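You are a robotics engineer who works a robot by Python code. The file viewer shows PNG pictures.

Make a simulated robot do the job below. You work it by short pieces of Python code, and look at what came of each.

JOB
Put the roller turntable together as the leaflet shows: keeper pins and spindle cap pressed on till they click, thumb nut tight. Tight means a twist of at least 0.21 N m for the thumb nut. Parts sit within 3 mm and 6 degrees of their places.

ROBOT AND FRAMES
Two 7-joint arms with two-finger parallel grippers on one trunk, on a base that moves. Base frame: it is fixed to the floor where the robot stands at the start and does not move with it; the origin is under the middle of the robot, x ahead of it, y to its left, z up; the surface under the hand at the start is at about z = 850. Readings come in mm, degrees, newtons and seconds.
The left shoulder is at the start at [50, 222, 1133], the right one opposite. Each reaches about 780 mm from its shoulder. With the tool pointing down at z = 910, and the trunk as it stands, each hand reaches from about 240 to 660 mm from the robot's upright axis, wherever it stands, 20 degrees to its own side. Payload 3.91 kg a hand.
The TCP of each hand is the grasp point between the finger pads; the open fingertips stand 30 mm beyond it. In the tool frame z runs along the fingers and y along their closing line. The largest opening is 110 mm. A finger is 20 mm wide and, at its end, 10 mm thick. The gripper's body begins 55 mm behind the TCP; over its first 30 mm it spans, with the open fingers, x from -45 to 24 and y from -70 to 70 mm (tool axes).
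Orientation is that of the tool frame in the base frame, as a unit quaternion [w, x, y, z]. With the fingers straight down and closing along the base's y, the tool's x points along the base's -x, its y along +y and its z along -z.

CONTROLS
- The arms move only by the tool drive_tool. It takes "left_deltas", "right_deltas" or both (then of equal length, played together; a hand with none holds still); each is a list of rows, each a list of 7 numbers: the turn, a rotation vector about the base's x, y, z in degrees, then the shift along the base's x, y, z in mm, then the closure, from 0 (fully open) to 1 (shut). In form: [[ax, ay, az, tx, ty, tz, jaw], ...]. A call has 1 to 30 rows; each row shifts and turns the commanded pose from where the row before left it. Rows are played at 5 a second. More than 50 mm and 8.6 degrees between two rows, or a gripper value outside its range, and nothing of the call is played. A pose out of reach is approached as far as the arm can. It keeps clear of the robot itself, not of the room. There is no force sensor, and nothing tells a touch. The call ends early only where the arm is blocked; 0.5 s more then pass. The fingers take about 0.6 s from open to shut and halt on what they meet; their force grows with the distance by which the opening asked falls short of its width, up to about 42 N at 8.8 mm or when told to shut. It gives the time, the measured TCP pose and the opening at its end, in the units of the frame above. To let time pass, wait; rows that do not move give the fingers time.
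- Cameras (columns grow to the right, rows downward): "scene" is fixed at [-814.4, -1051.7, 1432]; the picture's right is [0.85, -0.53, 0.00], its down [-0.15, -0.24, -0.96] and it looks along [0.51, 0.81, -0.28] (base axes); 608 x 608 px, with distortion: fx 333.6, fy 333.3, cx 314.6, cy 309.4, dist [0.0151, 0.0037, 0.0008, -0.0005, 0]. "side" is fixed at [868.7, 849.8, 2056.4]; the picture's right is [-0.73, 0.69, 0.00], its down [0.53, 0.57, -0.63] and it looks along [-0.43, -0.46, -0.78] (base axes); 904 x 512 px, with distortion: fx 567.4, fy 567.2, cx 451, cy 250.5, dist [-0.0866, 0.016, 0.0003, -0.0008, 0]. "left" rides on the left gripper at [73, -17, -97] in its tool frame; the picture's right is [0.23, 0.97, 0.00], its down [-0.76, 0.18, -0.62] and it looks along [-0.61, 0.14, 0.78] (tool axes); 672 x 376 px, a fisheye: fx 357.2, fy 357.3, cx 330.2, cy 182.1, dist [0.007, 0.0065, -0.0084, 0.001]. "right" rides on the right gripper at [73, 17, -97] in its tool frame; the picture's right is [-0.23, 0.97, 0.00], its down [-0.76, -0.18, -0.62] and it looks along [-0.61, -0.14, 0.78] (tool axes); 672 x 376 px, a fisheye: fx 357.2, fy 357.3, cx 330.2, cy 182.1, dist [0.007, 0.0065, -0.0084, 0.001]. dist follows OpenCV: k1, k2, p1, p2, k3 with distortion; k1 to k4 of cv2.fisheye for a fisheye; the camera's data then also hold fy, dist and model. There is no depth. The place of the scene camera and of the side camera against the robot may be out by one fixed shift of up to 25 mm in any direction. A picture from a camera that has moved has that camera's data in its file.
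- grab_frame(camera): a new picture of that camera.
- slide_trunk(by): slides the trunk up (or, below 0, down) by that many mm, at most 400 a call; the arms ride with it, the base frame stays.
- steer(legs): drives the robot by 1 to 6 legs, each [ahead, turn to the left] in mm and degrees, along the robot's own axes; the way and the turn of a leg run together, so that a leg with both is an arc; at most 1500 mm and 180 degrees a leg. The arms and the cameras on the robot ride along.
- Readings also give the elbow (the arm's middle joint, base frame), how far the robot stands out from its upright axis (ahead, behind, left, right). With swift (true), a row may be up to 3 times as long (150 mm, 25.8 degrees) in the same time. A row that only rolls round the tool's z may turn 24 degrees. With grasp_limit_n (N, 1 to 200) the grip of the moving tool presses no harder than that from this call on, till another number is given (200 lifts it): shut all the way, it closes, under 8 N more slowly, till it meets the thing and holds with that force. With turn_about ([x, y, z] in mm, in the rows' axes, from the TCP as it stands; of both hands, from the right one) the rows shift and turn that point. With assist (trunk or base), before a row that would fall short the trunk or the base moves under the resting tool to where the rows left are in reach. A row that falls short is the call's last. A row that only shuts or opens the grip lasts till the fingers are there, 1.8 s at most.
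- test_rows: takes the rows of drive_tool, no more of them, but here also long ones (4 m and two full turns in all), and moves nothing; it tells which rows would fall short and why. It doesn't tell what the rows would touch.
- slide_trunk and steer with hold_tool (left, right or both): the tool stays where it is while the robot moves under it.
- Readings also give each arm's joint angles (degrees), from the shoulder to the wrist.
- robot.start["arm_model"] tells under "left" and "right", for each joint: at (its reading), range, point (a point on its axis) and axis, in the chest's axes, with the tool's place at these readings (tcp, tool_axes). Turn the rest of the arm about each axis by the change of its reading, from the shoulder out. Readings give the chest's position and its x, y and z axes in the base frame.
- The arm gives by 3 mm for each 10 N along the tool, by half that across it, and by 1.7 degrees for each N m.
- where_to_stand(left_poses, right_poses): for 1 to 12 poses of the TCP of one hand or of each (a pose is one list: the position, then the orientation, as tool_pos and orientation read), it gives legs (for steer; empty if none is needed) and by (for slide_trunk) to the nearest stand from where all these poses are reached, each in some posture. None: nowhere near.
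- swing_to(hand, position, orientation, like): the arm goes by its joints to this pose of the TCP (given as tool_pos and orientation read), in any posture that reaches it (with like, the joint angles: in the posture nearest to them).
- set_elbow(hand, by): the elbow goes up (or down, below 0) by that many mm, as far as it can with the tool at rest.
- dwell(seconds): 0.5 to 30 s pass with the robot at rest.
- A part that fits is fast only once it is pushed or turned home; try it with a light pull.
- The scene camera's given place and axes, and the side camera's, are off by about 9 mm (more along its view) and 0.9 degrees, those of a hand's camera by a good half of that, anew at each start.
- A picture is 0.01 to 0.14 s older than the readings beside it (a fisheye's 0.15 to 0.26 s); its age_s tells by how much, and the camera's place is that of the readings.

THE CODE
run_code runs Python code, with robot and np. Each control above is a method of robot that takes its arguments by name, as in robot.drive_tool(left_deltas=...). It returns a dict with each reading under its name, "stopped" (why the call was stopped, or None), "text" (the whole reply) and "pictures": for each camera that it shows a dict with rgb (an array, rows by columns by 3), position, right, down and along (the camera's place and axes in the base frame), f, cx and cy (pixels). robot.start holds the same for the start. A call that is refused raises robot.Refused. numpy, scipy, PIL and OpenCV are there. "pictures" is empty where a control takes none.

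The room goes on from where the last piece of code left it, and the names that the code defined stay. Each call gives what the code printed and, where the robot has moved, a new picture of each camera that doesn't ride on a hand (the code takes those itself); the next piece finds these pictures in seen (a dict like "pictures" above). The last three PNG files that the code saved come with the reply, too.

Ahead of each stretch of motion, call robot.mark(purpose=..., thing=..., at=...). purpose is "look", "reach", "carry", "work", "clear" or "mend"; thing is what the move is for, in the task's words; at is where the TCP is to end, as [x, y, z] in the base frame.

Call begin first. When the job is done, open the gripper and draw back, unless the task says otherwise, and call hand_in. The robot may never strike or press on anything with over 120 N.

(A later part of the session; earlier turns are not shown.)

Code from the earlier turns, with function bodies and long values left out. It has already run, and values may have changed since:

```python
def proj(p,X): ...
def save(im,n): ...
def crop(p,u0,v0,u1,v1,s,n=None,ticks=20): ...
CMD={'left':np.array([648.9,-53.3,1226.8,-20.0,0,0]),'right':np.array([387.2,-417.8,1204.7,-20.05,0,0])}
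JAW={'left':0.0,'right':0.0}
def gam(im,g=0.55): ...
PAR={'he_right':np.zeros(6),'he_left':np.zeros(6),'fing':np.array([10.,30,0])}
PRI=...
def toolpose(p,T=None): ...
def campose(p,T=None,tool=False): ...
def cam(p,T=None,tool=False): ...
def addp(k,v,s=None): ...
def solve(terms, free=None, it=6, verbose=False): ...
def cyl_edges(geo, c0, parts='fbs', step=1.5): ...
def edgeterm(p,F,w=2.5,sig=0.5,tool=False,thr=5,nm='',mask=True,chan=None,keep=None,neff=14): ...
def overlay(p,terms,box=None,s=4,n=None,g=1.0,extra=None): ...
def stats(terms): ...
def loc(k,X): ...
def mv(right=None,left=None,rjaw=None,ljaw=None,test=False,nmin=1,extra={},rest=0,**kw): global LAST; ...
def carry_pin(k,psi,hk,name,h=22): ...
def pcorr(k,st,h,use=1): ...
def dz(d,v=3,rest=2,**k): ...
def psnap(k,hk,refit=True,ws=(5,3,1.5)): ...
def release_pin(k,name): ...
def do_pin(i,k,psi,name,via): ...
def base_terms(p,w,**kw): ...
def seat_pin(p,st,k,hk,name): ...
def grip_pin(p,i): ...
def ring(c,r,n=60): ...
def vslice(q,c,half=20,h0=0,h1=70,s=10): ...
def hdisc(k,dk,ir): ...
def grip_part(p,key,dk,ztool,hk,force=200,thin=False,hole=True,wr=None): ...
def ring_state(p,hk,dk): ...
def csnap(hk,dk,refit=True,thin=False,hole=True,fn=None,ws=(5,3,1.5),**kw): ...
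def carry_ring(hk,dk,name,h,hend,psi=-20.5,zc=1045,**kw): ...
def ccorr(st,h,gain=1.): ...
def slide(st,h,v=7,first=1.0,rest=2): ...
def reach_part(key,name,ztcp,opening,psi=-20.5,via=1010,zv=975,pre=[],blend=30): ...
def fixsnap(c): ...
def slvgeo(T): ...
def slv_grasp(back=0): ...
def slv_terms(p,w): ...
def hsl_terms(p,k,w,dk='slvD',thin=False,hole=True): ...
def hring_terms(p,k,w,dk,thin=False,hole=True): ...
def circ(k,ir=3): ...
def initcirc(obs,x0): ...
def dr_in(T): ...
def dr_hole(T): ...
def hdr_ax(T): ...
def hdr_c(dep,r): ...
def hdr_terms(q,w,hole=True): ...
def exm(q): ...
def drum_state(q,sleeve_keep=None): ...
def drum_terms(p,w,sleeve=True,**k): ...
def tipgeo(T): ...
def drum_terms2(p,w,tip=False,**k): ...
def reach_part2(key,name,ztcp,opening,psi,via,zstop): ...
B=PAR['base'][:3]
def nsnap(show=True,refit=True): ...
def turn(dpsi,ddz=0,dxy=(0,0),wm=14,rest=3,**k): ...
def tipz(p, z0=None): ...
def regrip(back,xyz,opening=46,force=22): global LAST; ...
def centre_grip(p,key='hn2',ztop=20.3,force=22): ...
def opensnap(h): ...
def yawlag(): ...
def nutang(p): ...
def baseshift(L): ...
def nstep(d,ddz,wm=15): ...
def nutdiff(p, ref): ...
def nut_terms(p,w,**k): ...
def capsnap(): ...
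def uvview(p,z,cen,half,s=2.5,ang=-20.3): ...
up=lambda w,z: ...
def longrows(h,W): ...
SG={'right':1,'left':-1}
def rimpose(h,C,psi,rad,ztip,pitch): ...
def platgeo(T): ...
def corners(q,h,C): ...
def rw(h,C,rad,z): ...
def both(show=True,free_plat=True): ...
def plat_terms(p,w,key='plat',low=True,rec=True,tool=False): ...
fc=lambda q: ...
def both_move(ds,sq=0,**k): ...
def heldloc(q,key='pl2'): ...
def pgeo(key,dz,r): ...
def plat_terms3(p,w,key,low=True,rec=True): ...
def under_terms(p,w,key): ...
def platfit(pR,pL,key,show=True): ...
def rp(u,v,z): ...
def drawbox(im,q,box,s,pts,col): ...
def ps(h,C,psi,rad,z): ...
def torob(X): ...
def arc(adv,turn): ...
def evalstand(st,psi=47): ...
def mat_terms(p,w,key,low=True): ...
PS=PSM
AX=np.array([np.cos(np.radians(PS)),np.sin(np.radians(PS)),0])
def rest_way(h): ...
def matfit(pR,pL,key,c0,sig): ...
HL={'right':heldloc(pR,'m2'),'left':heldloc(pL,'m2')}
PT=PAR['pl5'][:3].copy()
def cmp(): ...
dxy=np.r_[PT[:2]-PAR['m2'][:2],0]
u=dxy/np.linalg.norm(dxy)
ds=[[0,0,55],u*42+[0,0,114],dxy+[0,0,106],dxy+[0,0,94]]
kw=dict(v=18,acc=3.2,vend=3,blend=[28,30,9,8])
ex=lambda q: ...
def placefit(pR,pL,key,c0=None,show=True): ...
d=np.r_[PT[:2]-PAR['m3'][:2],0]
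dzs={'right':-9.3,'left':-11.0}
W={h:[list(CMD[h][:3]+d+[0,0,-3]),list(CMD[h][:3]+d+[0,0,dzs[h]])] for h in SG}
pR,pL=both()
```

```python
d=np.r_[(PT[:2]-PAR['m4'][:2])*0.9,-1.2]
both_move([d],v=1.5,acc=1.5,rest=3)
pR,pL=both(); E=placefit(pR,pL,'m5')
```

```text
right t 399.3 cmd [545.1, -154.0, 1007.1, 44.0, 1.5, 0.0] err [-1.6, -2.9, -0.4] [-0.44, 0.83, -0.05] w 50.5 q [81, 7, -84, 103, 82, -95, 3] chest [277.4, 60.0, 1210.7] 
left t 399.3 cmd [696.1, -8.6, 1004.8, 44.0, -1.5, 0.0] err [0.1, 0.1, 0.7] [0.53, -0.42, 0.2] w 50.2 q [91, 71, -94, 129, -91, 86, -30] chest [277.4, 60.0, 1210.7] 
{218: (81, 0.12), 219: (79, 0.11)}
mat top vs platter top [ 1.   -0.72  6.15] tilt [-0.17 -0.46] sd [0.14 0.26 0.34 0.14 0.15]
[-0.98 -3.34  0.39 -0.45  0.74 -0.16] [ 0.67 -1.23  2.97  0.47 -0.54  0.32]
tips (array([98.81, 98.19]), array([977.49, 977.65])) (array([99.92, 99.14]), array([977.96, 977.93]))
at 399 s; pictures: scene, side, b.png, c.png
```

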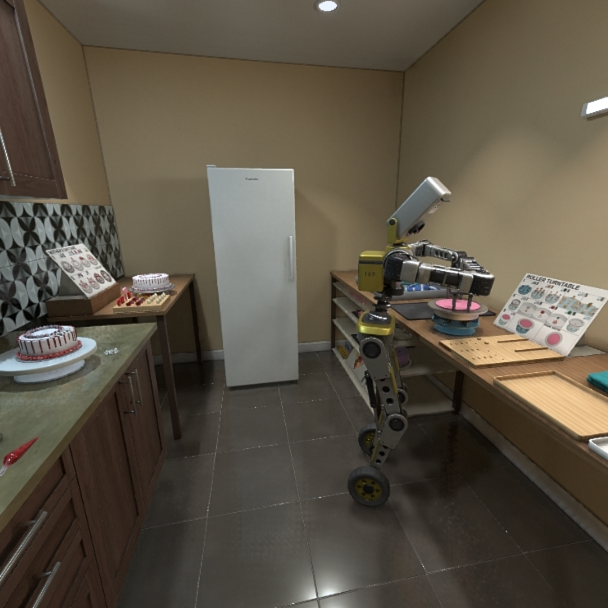

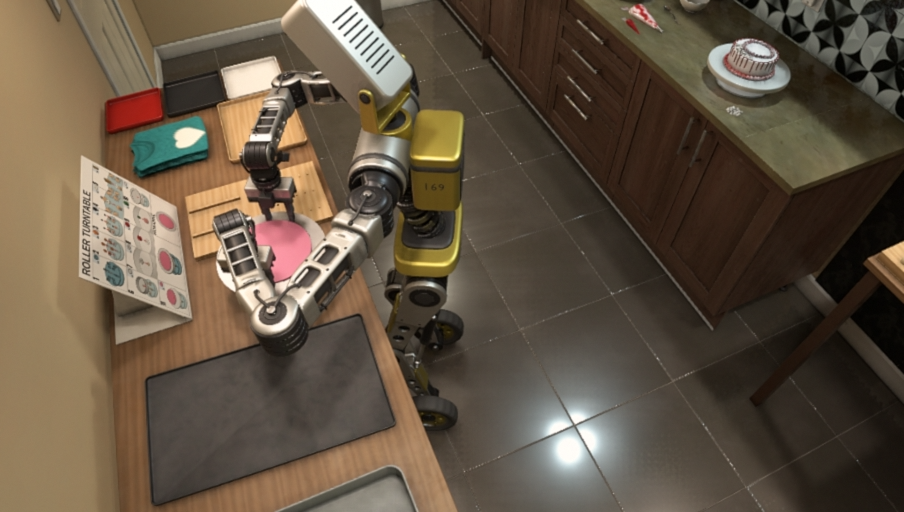

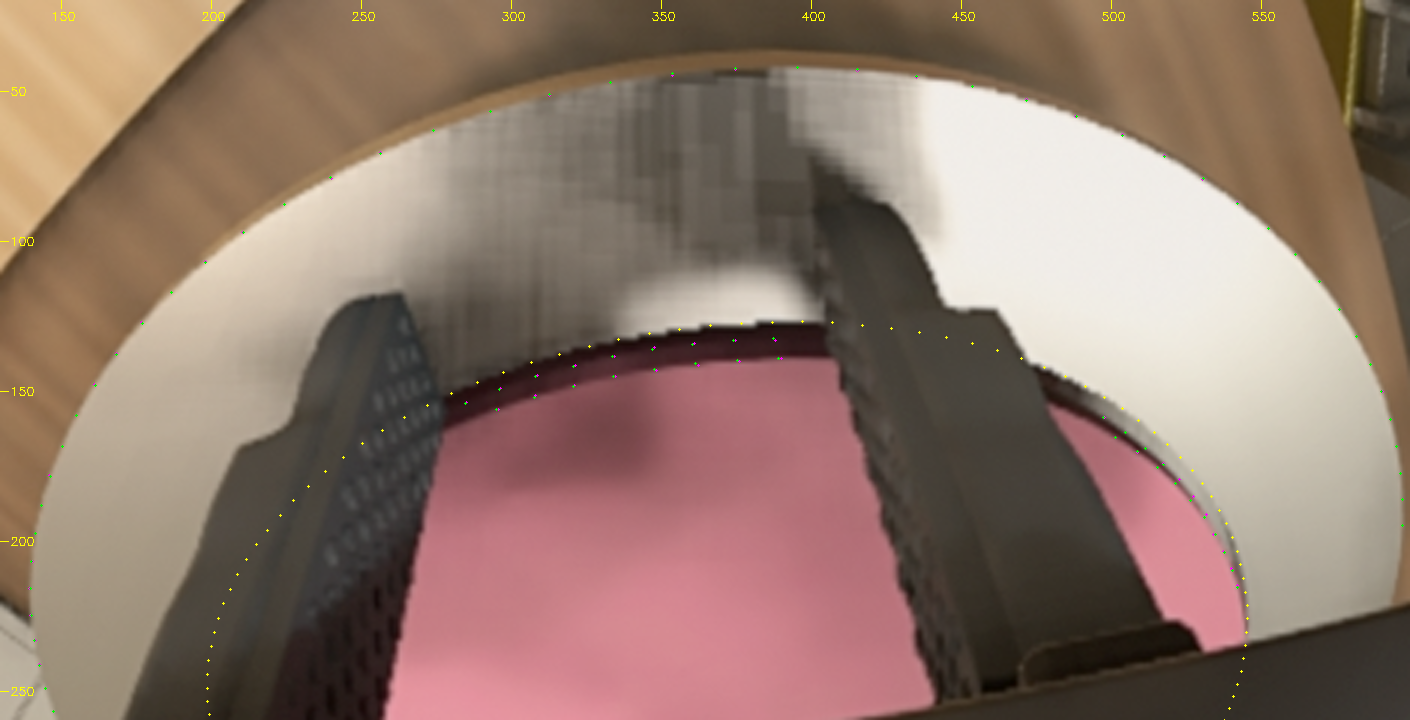

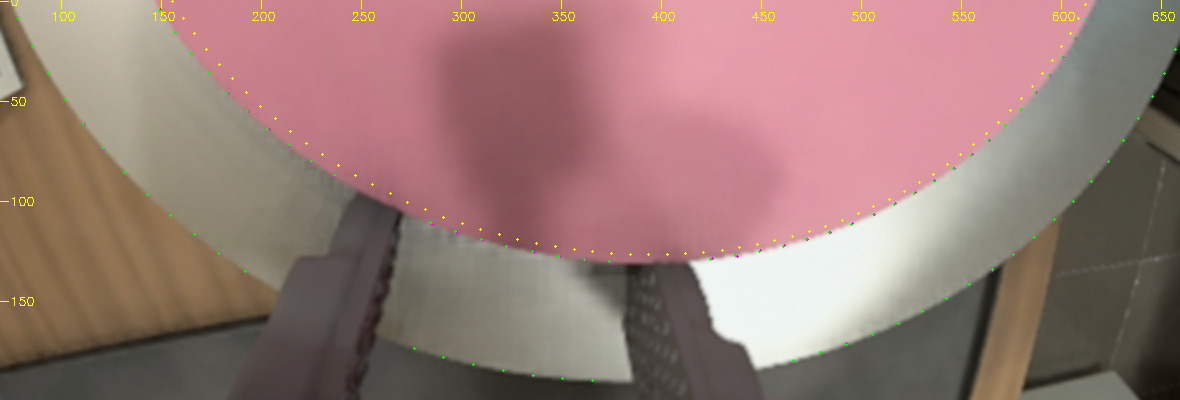

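```python
robot.mark(purpose='clear',thing='mat',at=list(CMD['right'][:3]-AX*10+[0,0,3]))
W={h:[list(CMD[h][:3]-SG[h]*AX*0.8+[0,0,1.0]),list(CMD[h][:3]-SG[h]*AX*5+[0,0,1.4]),list(CMD[h][:3]-SG[h]*AX*12+[0,0,5])] for h in SG}
mv(right=W['right'],left=W['left'],v=2.5,acc=1.0,vend=3,blend=1,rest=3)
pR,pL=both(); E=placefit(pR,pL,'m6',c0=PT+[0,0,3.7])
```

```text
right t 401.4 cmd [536.5, -162.3, 1012.1, 44.0, 1.5, 0.0] err [-1.3, 2.0, 0.7] [0.18, 0.21, -0.2] w 50.1 q [81, 9, -83, 105, 83, -95, 4] chest [277.4, 60.1, 1210.7] 
left t 401.4 cmd [704.7, -0.3, 1009.8, 44.0, -1.5, 0.0] err [-2.7, -1.0, 1.6] [0.14, -0.08, -0.06] w 49.9 q [91, 73, -94, 129, -90, 86, -33] chest [277.4, 60.1, 1210.7] 
{220: (77, 0.12), 221: (77, 0.13)}
mat top vs platter top [ 0.2  -0.32  2.52] tilt [ 0.45 -0.54] sd [0.16 0.31 0.48 0.15 0.2 ]
[-0.74  0.23  1.17  0.09  0.21 -0.26] [-2.05 -2.12  2.29  0.08 -0.1   0.02]
tips (array([106.9 , 107.37]), array([983.4 , 983.58])) (array([108.28, 108.41]), array([982.37, 982.36]))
at 401 s; pictures: scene, side, b.png, c.png
```

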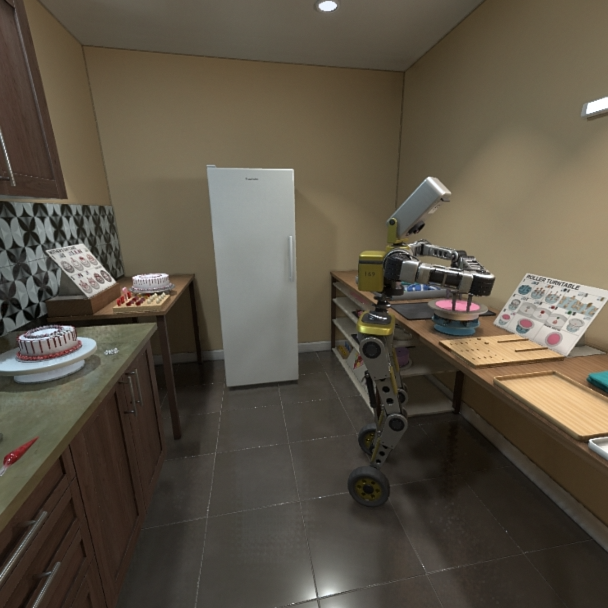

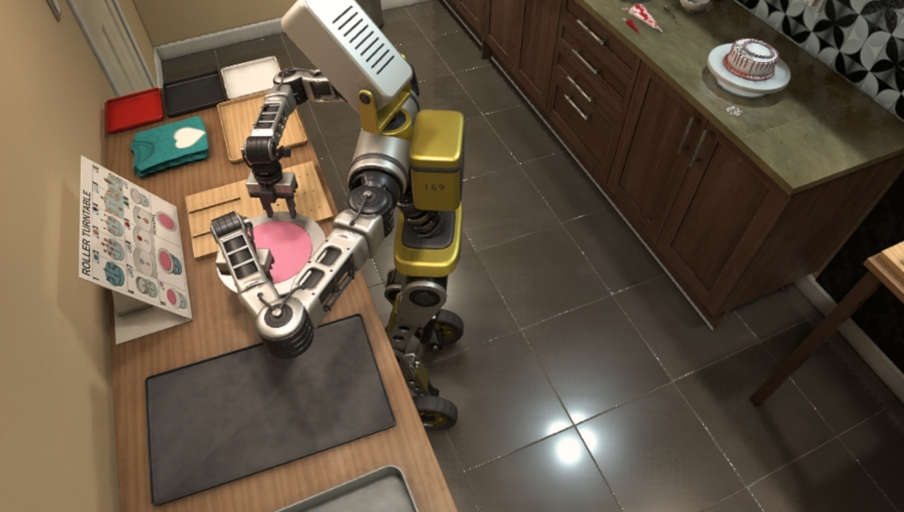

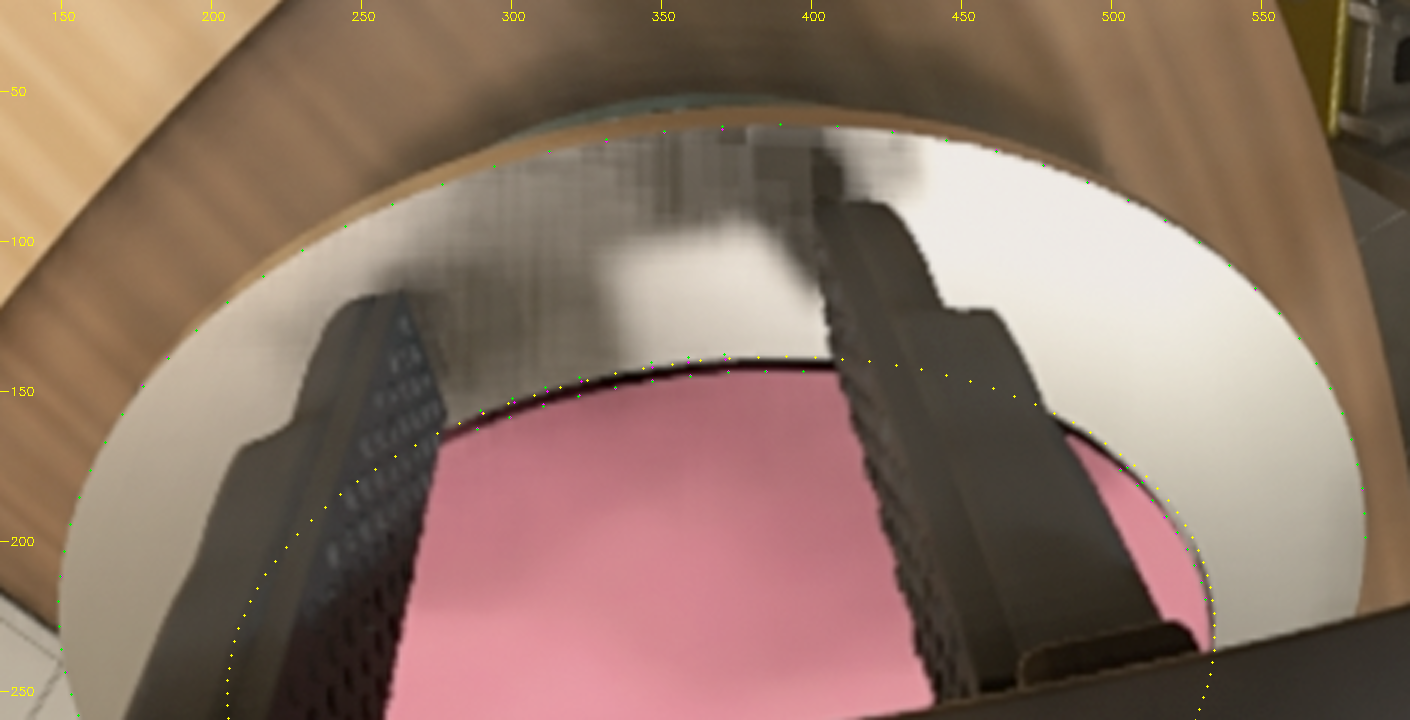

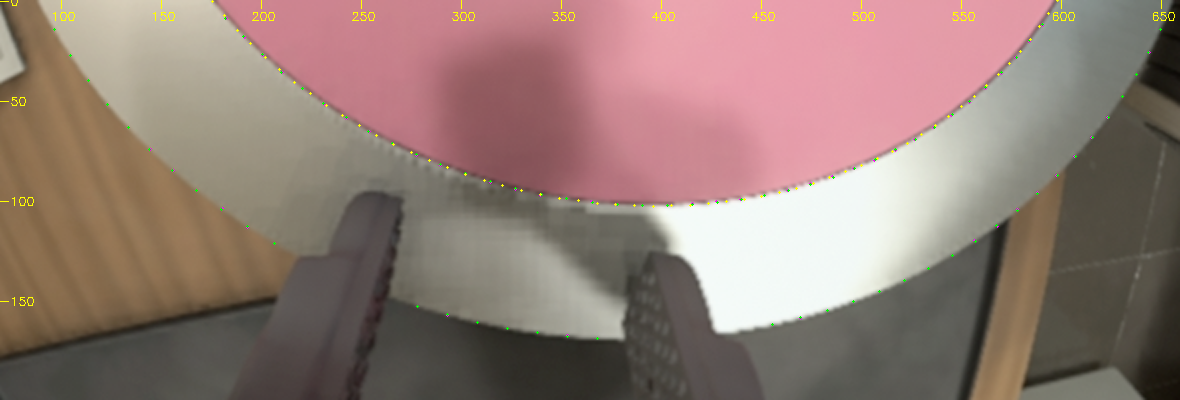

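```python
pink=lambda pr:(pr[...,0]-pr[...,1])*1.5
def mat_terms_p(p,w,key):
    f=edgeterm(p,cyl_edges(pgeo(key,lambda T:.01,lambda T:T['mat'][3]),campose(p)[0],'f',2),w,nm='mp',neff=25,thr=8,chan=pink); return [f] if f else []
def finalfit(views,key):
    addp(key,list(PT+[0,0,2])+[0,0],[3,3,2,.7,.7])
    for q in views: PRI['v%d'%q['id']][1][:3]=1.5
    for w in (5,3,2,1.5):
        E=sum([mat_terms_p(q,w,key)+plat_terms3(q,w,'plF',low=False,rec=False) for q in views],[])
        sd=solve(E,free=[key]+['v%d'%q['id'] for q in views],it=3)
    stats(E); c=PAR[key]; print('mat top vs platter top',(c[:3]-PT).round(2),'tilt',c[3:].round(2),'sd',sd[key].round(2)); return E
E=finalfit([pR,pL],'m7')
save(np.vstack([np.hstack([crop(gam(pL['rgb'],.8),170,0,290,100,5),crop(gam(pL['rgb'],.8),490,0,610,100,5)]),np.hstack([crop(gam(pR['rgb'],.8),280,110,400,210,5),crop(gam(pR['rgb'],.8),440,140,560,240,5)])]),'a.png')
```

```text
{220: (68, 0.1), 221: (77, 0.1)}
mat top vs platter top [ 0.19 -0.07  1.57] tilt [ 0.2  -0.33] sd [0.16 0.3  0.47 0.15 0.19]
at 401 s; pictures: a.png
```

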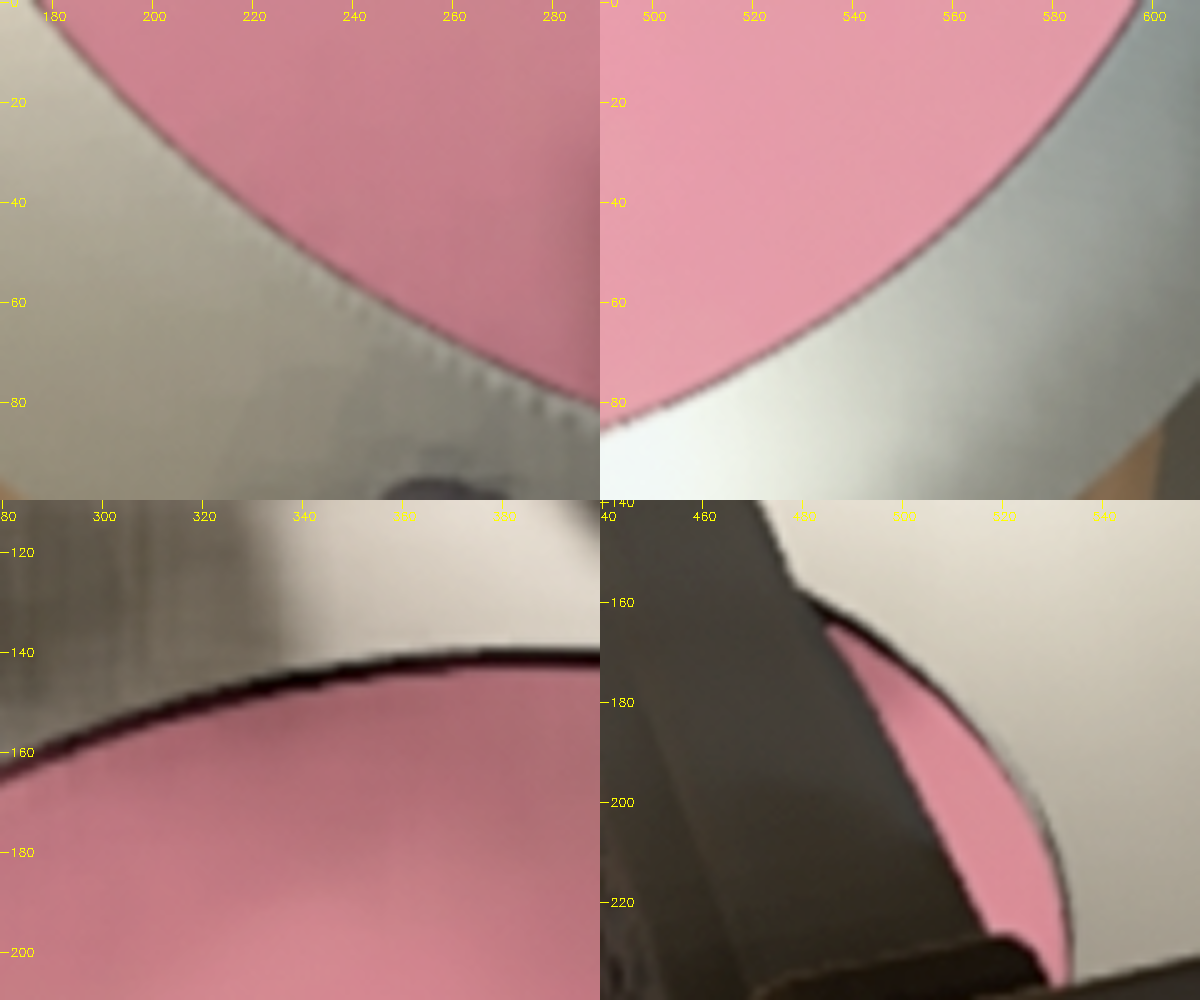

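```python
W={h:[list(CMD[h][:3]-SG[h]*AX*10+[0,0,35]),list(CMD[h][:3]-SG[h]*AX*100+[0,0,105])+[PS,0]] for h in SG}
robot.mark(purpose='clear',thing='turntable',at=W['right'][-1][:3])
assert 'every row' in mv(right=W['right'],left=W['left'],test=True,v=26,acc=8,blend=20)
mv(right=W['right'],left=W['left'],rjaw=[(0,JAW['right']),(0.3,0.)],ljaw=[(0,JAW['left']),(0.3,0.)],v=26,acc=8,blend=20,rest=2)
fR,fL=both(); S=fixsnap('side'); Cn=fixsnap('scene')
overlay(fR,[],None,2,'a.png',g=.75,extra=np.vstack([proj(cam(fR),ring(PT,135.3,120)),proj(cam(fR),ring(B,110.17,100))]))
overlay(S,[],(170,160,370,330),5,'b.png',g=.9,extra=np.vstack([proj(cam(S),ring(PT+[0,0,1.6],99.9,50)),proj(cam(S),ring(PT,135.3,70))]))
save(crop(gam(Cn['rgb'],.8),410,270,590,380,6),'c.png')
```

```text
9 rows: every row is in reach
right t 403.8 cmd [464.5, -231.8, 1117.1, 44.0, 0.0, 0.0] err [-0.7, 0.0, 1.3] [0.15, -0.06, 0.16] w 110.2 q [97, 27, -78, 115, 103, -100, -1] chest [277.4, 60.2, 1211.0] 
left t 403.8 cmd [776.7, 69.2, 1114.8, 44.0, 0.0, 0.0] err [-3.7, -3.1, -1.3] [0.26, -0.02, -0.31] w 109.5 q [103, 84, -85, 119, -79, 105, -52] chest [277.4, 60.2, 1211.0]
at 404 s; pictures: scene, side, a.png, b.png, c.png
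```

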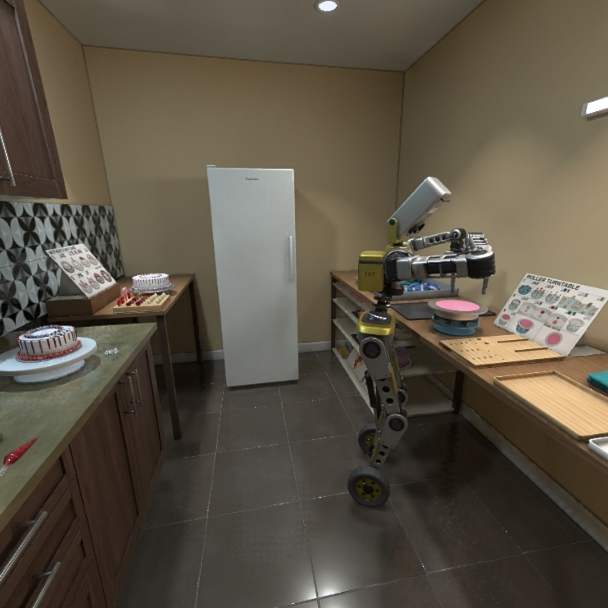

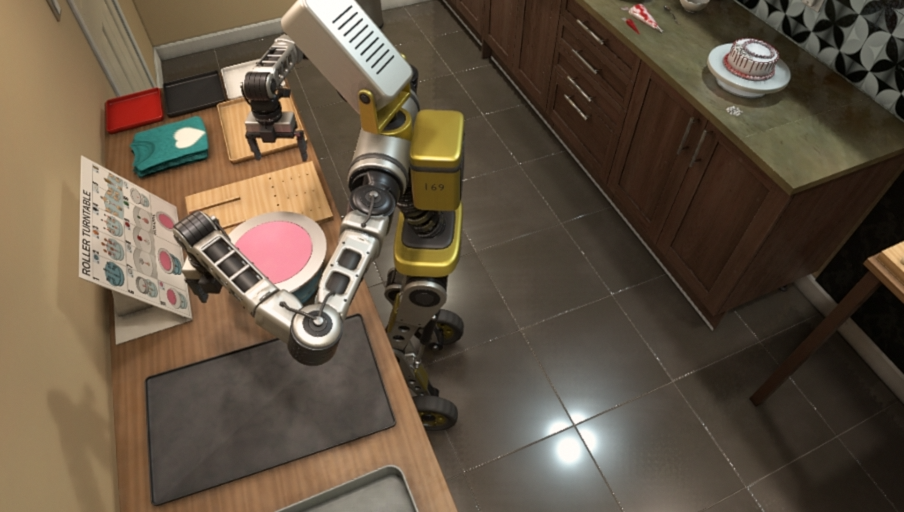

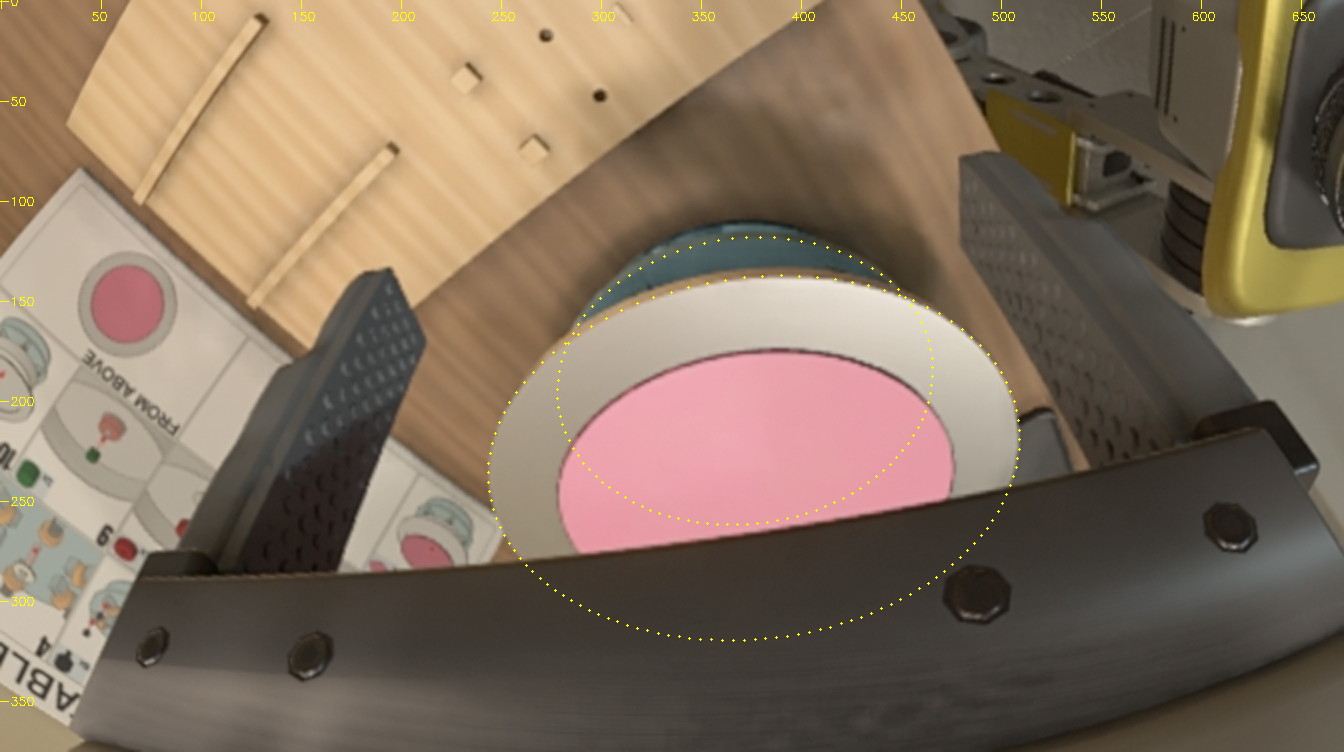

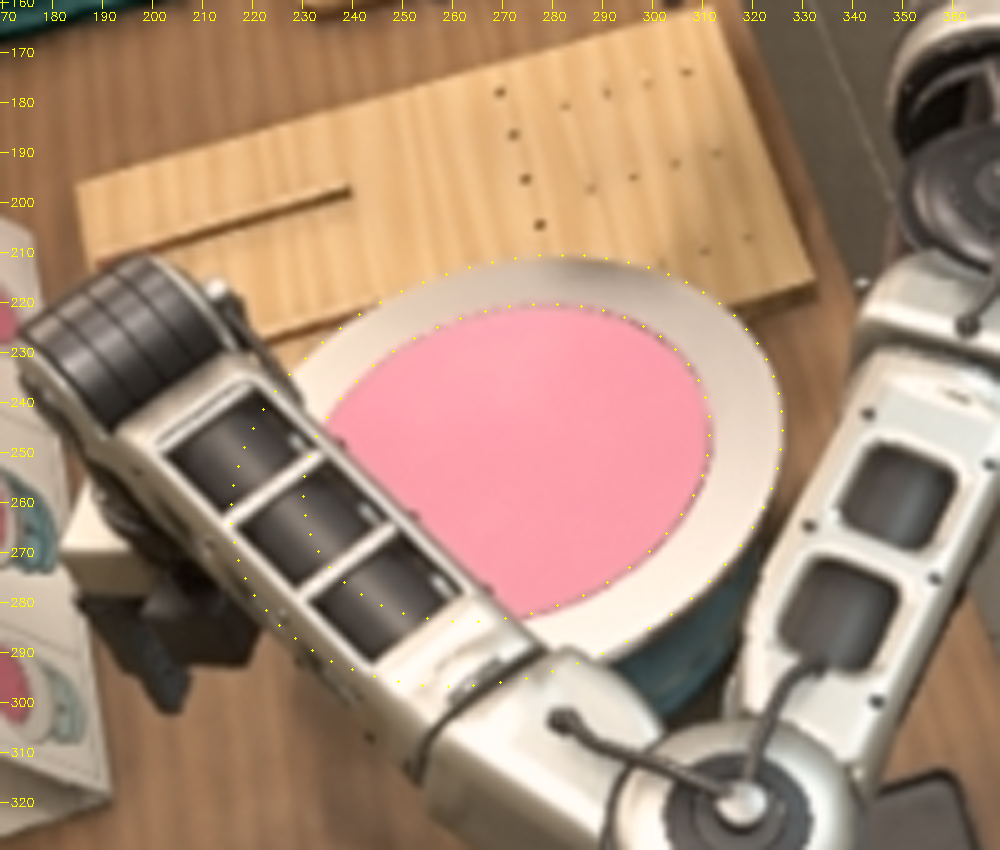

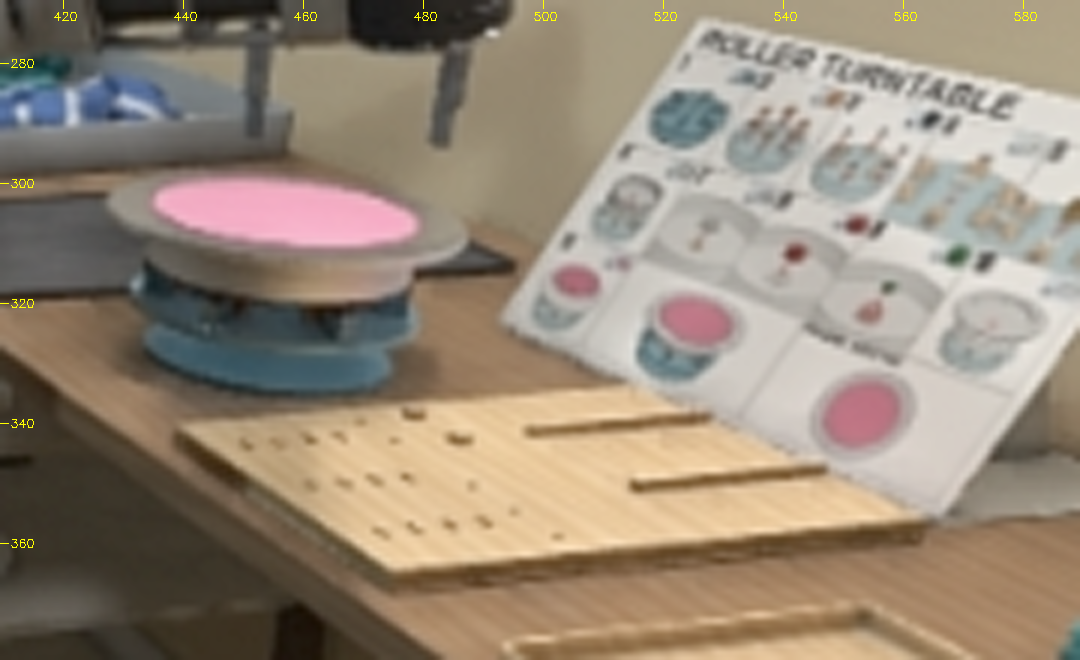

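Request:
hand_in()

```text
Handed in.
```

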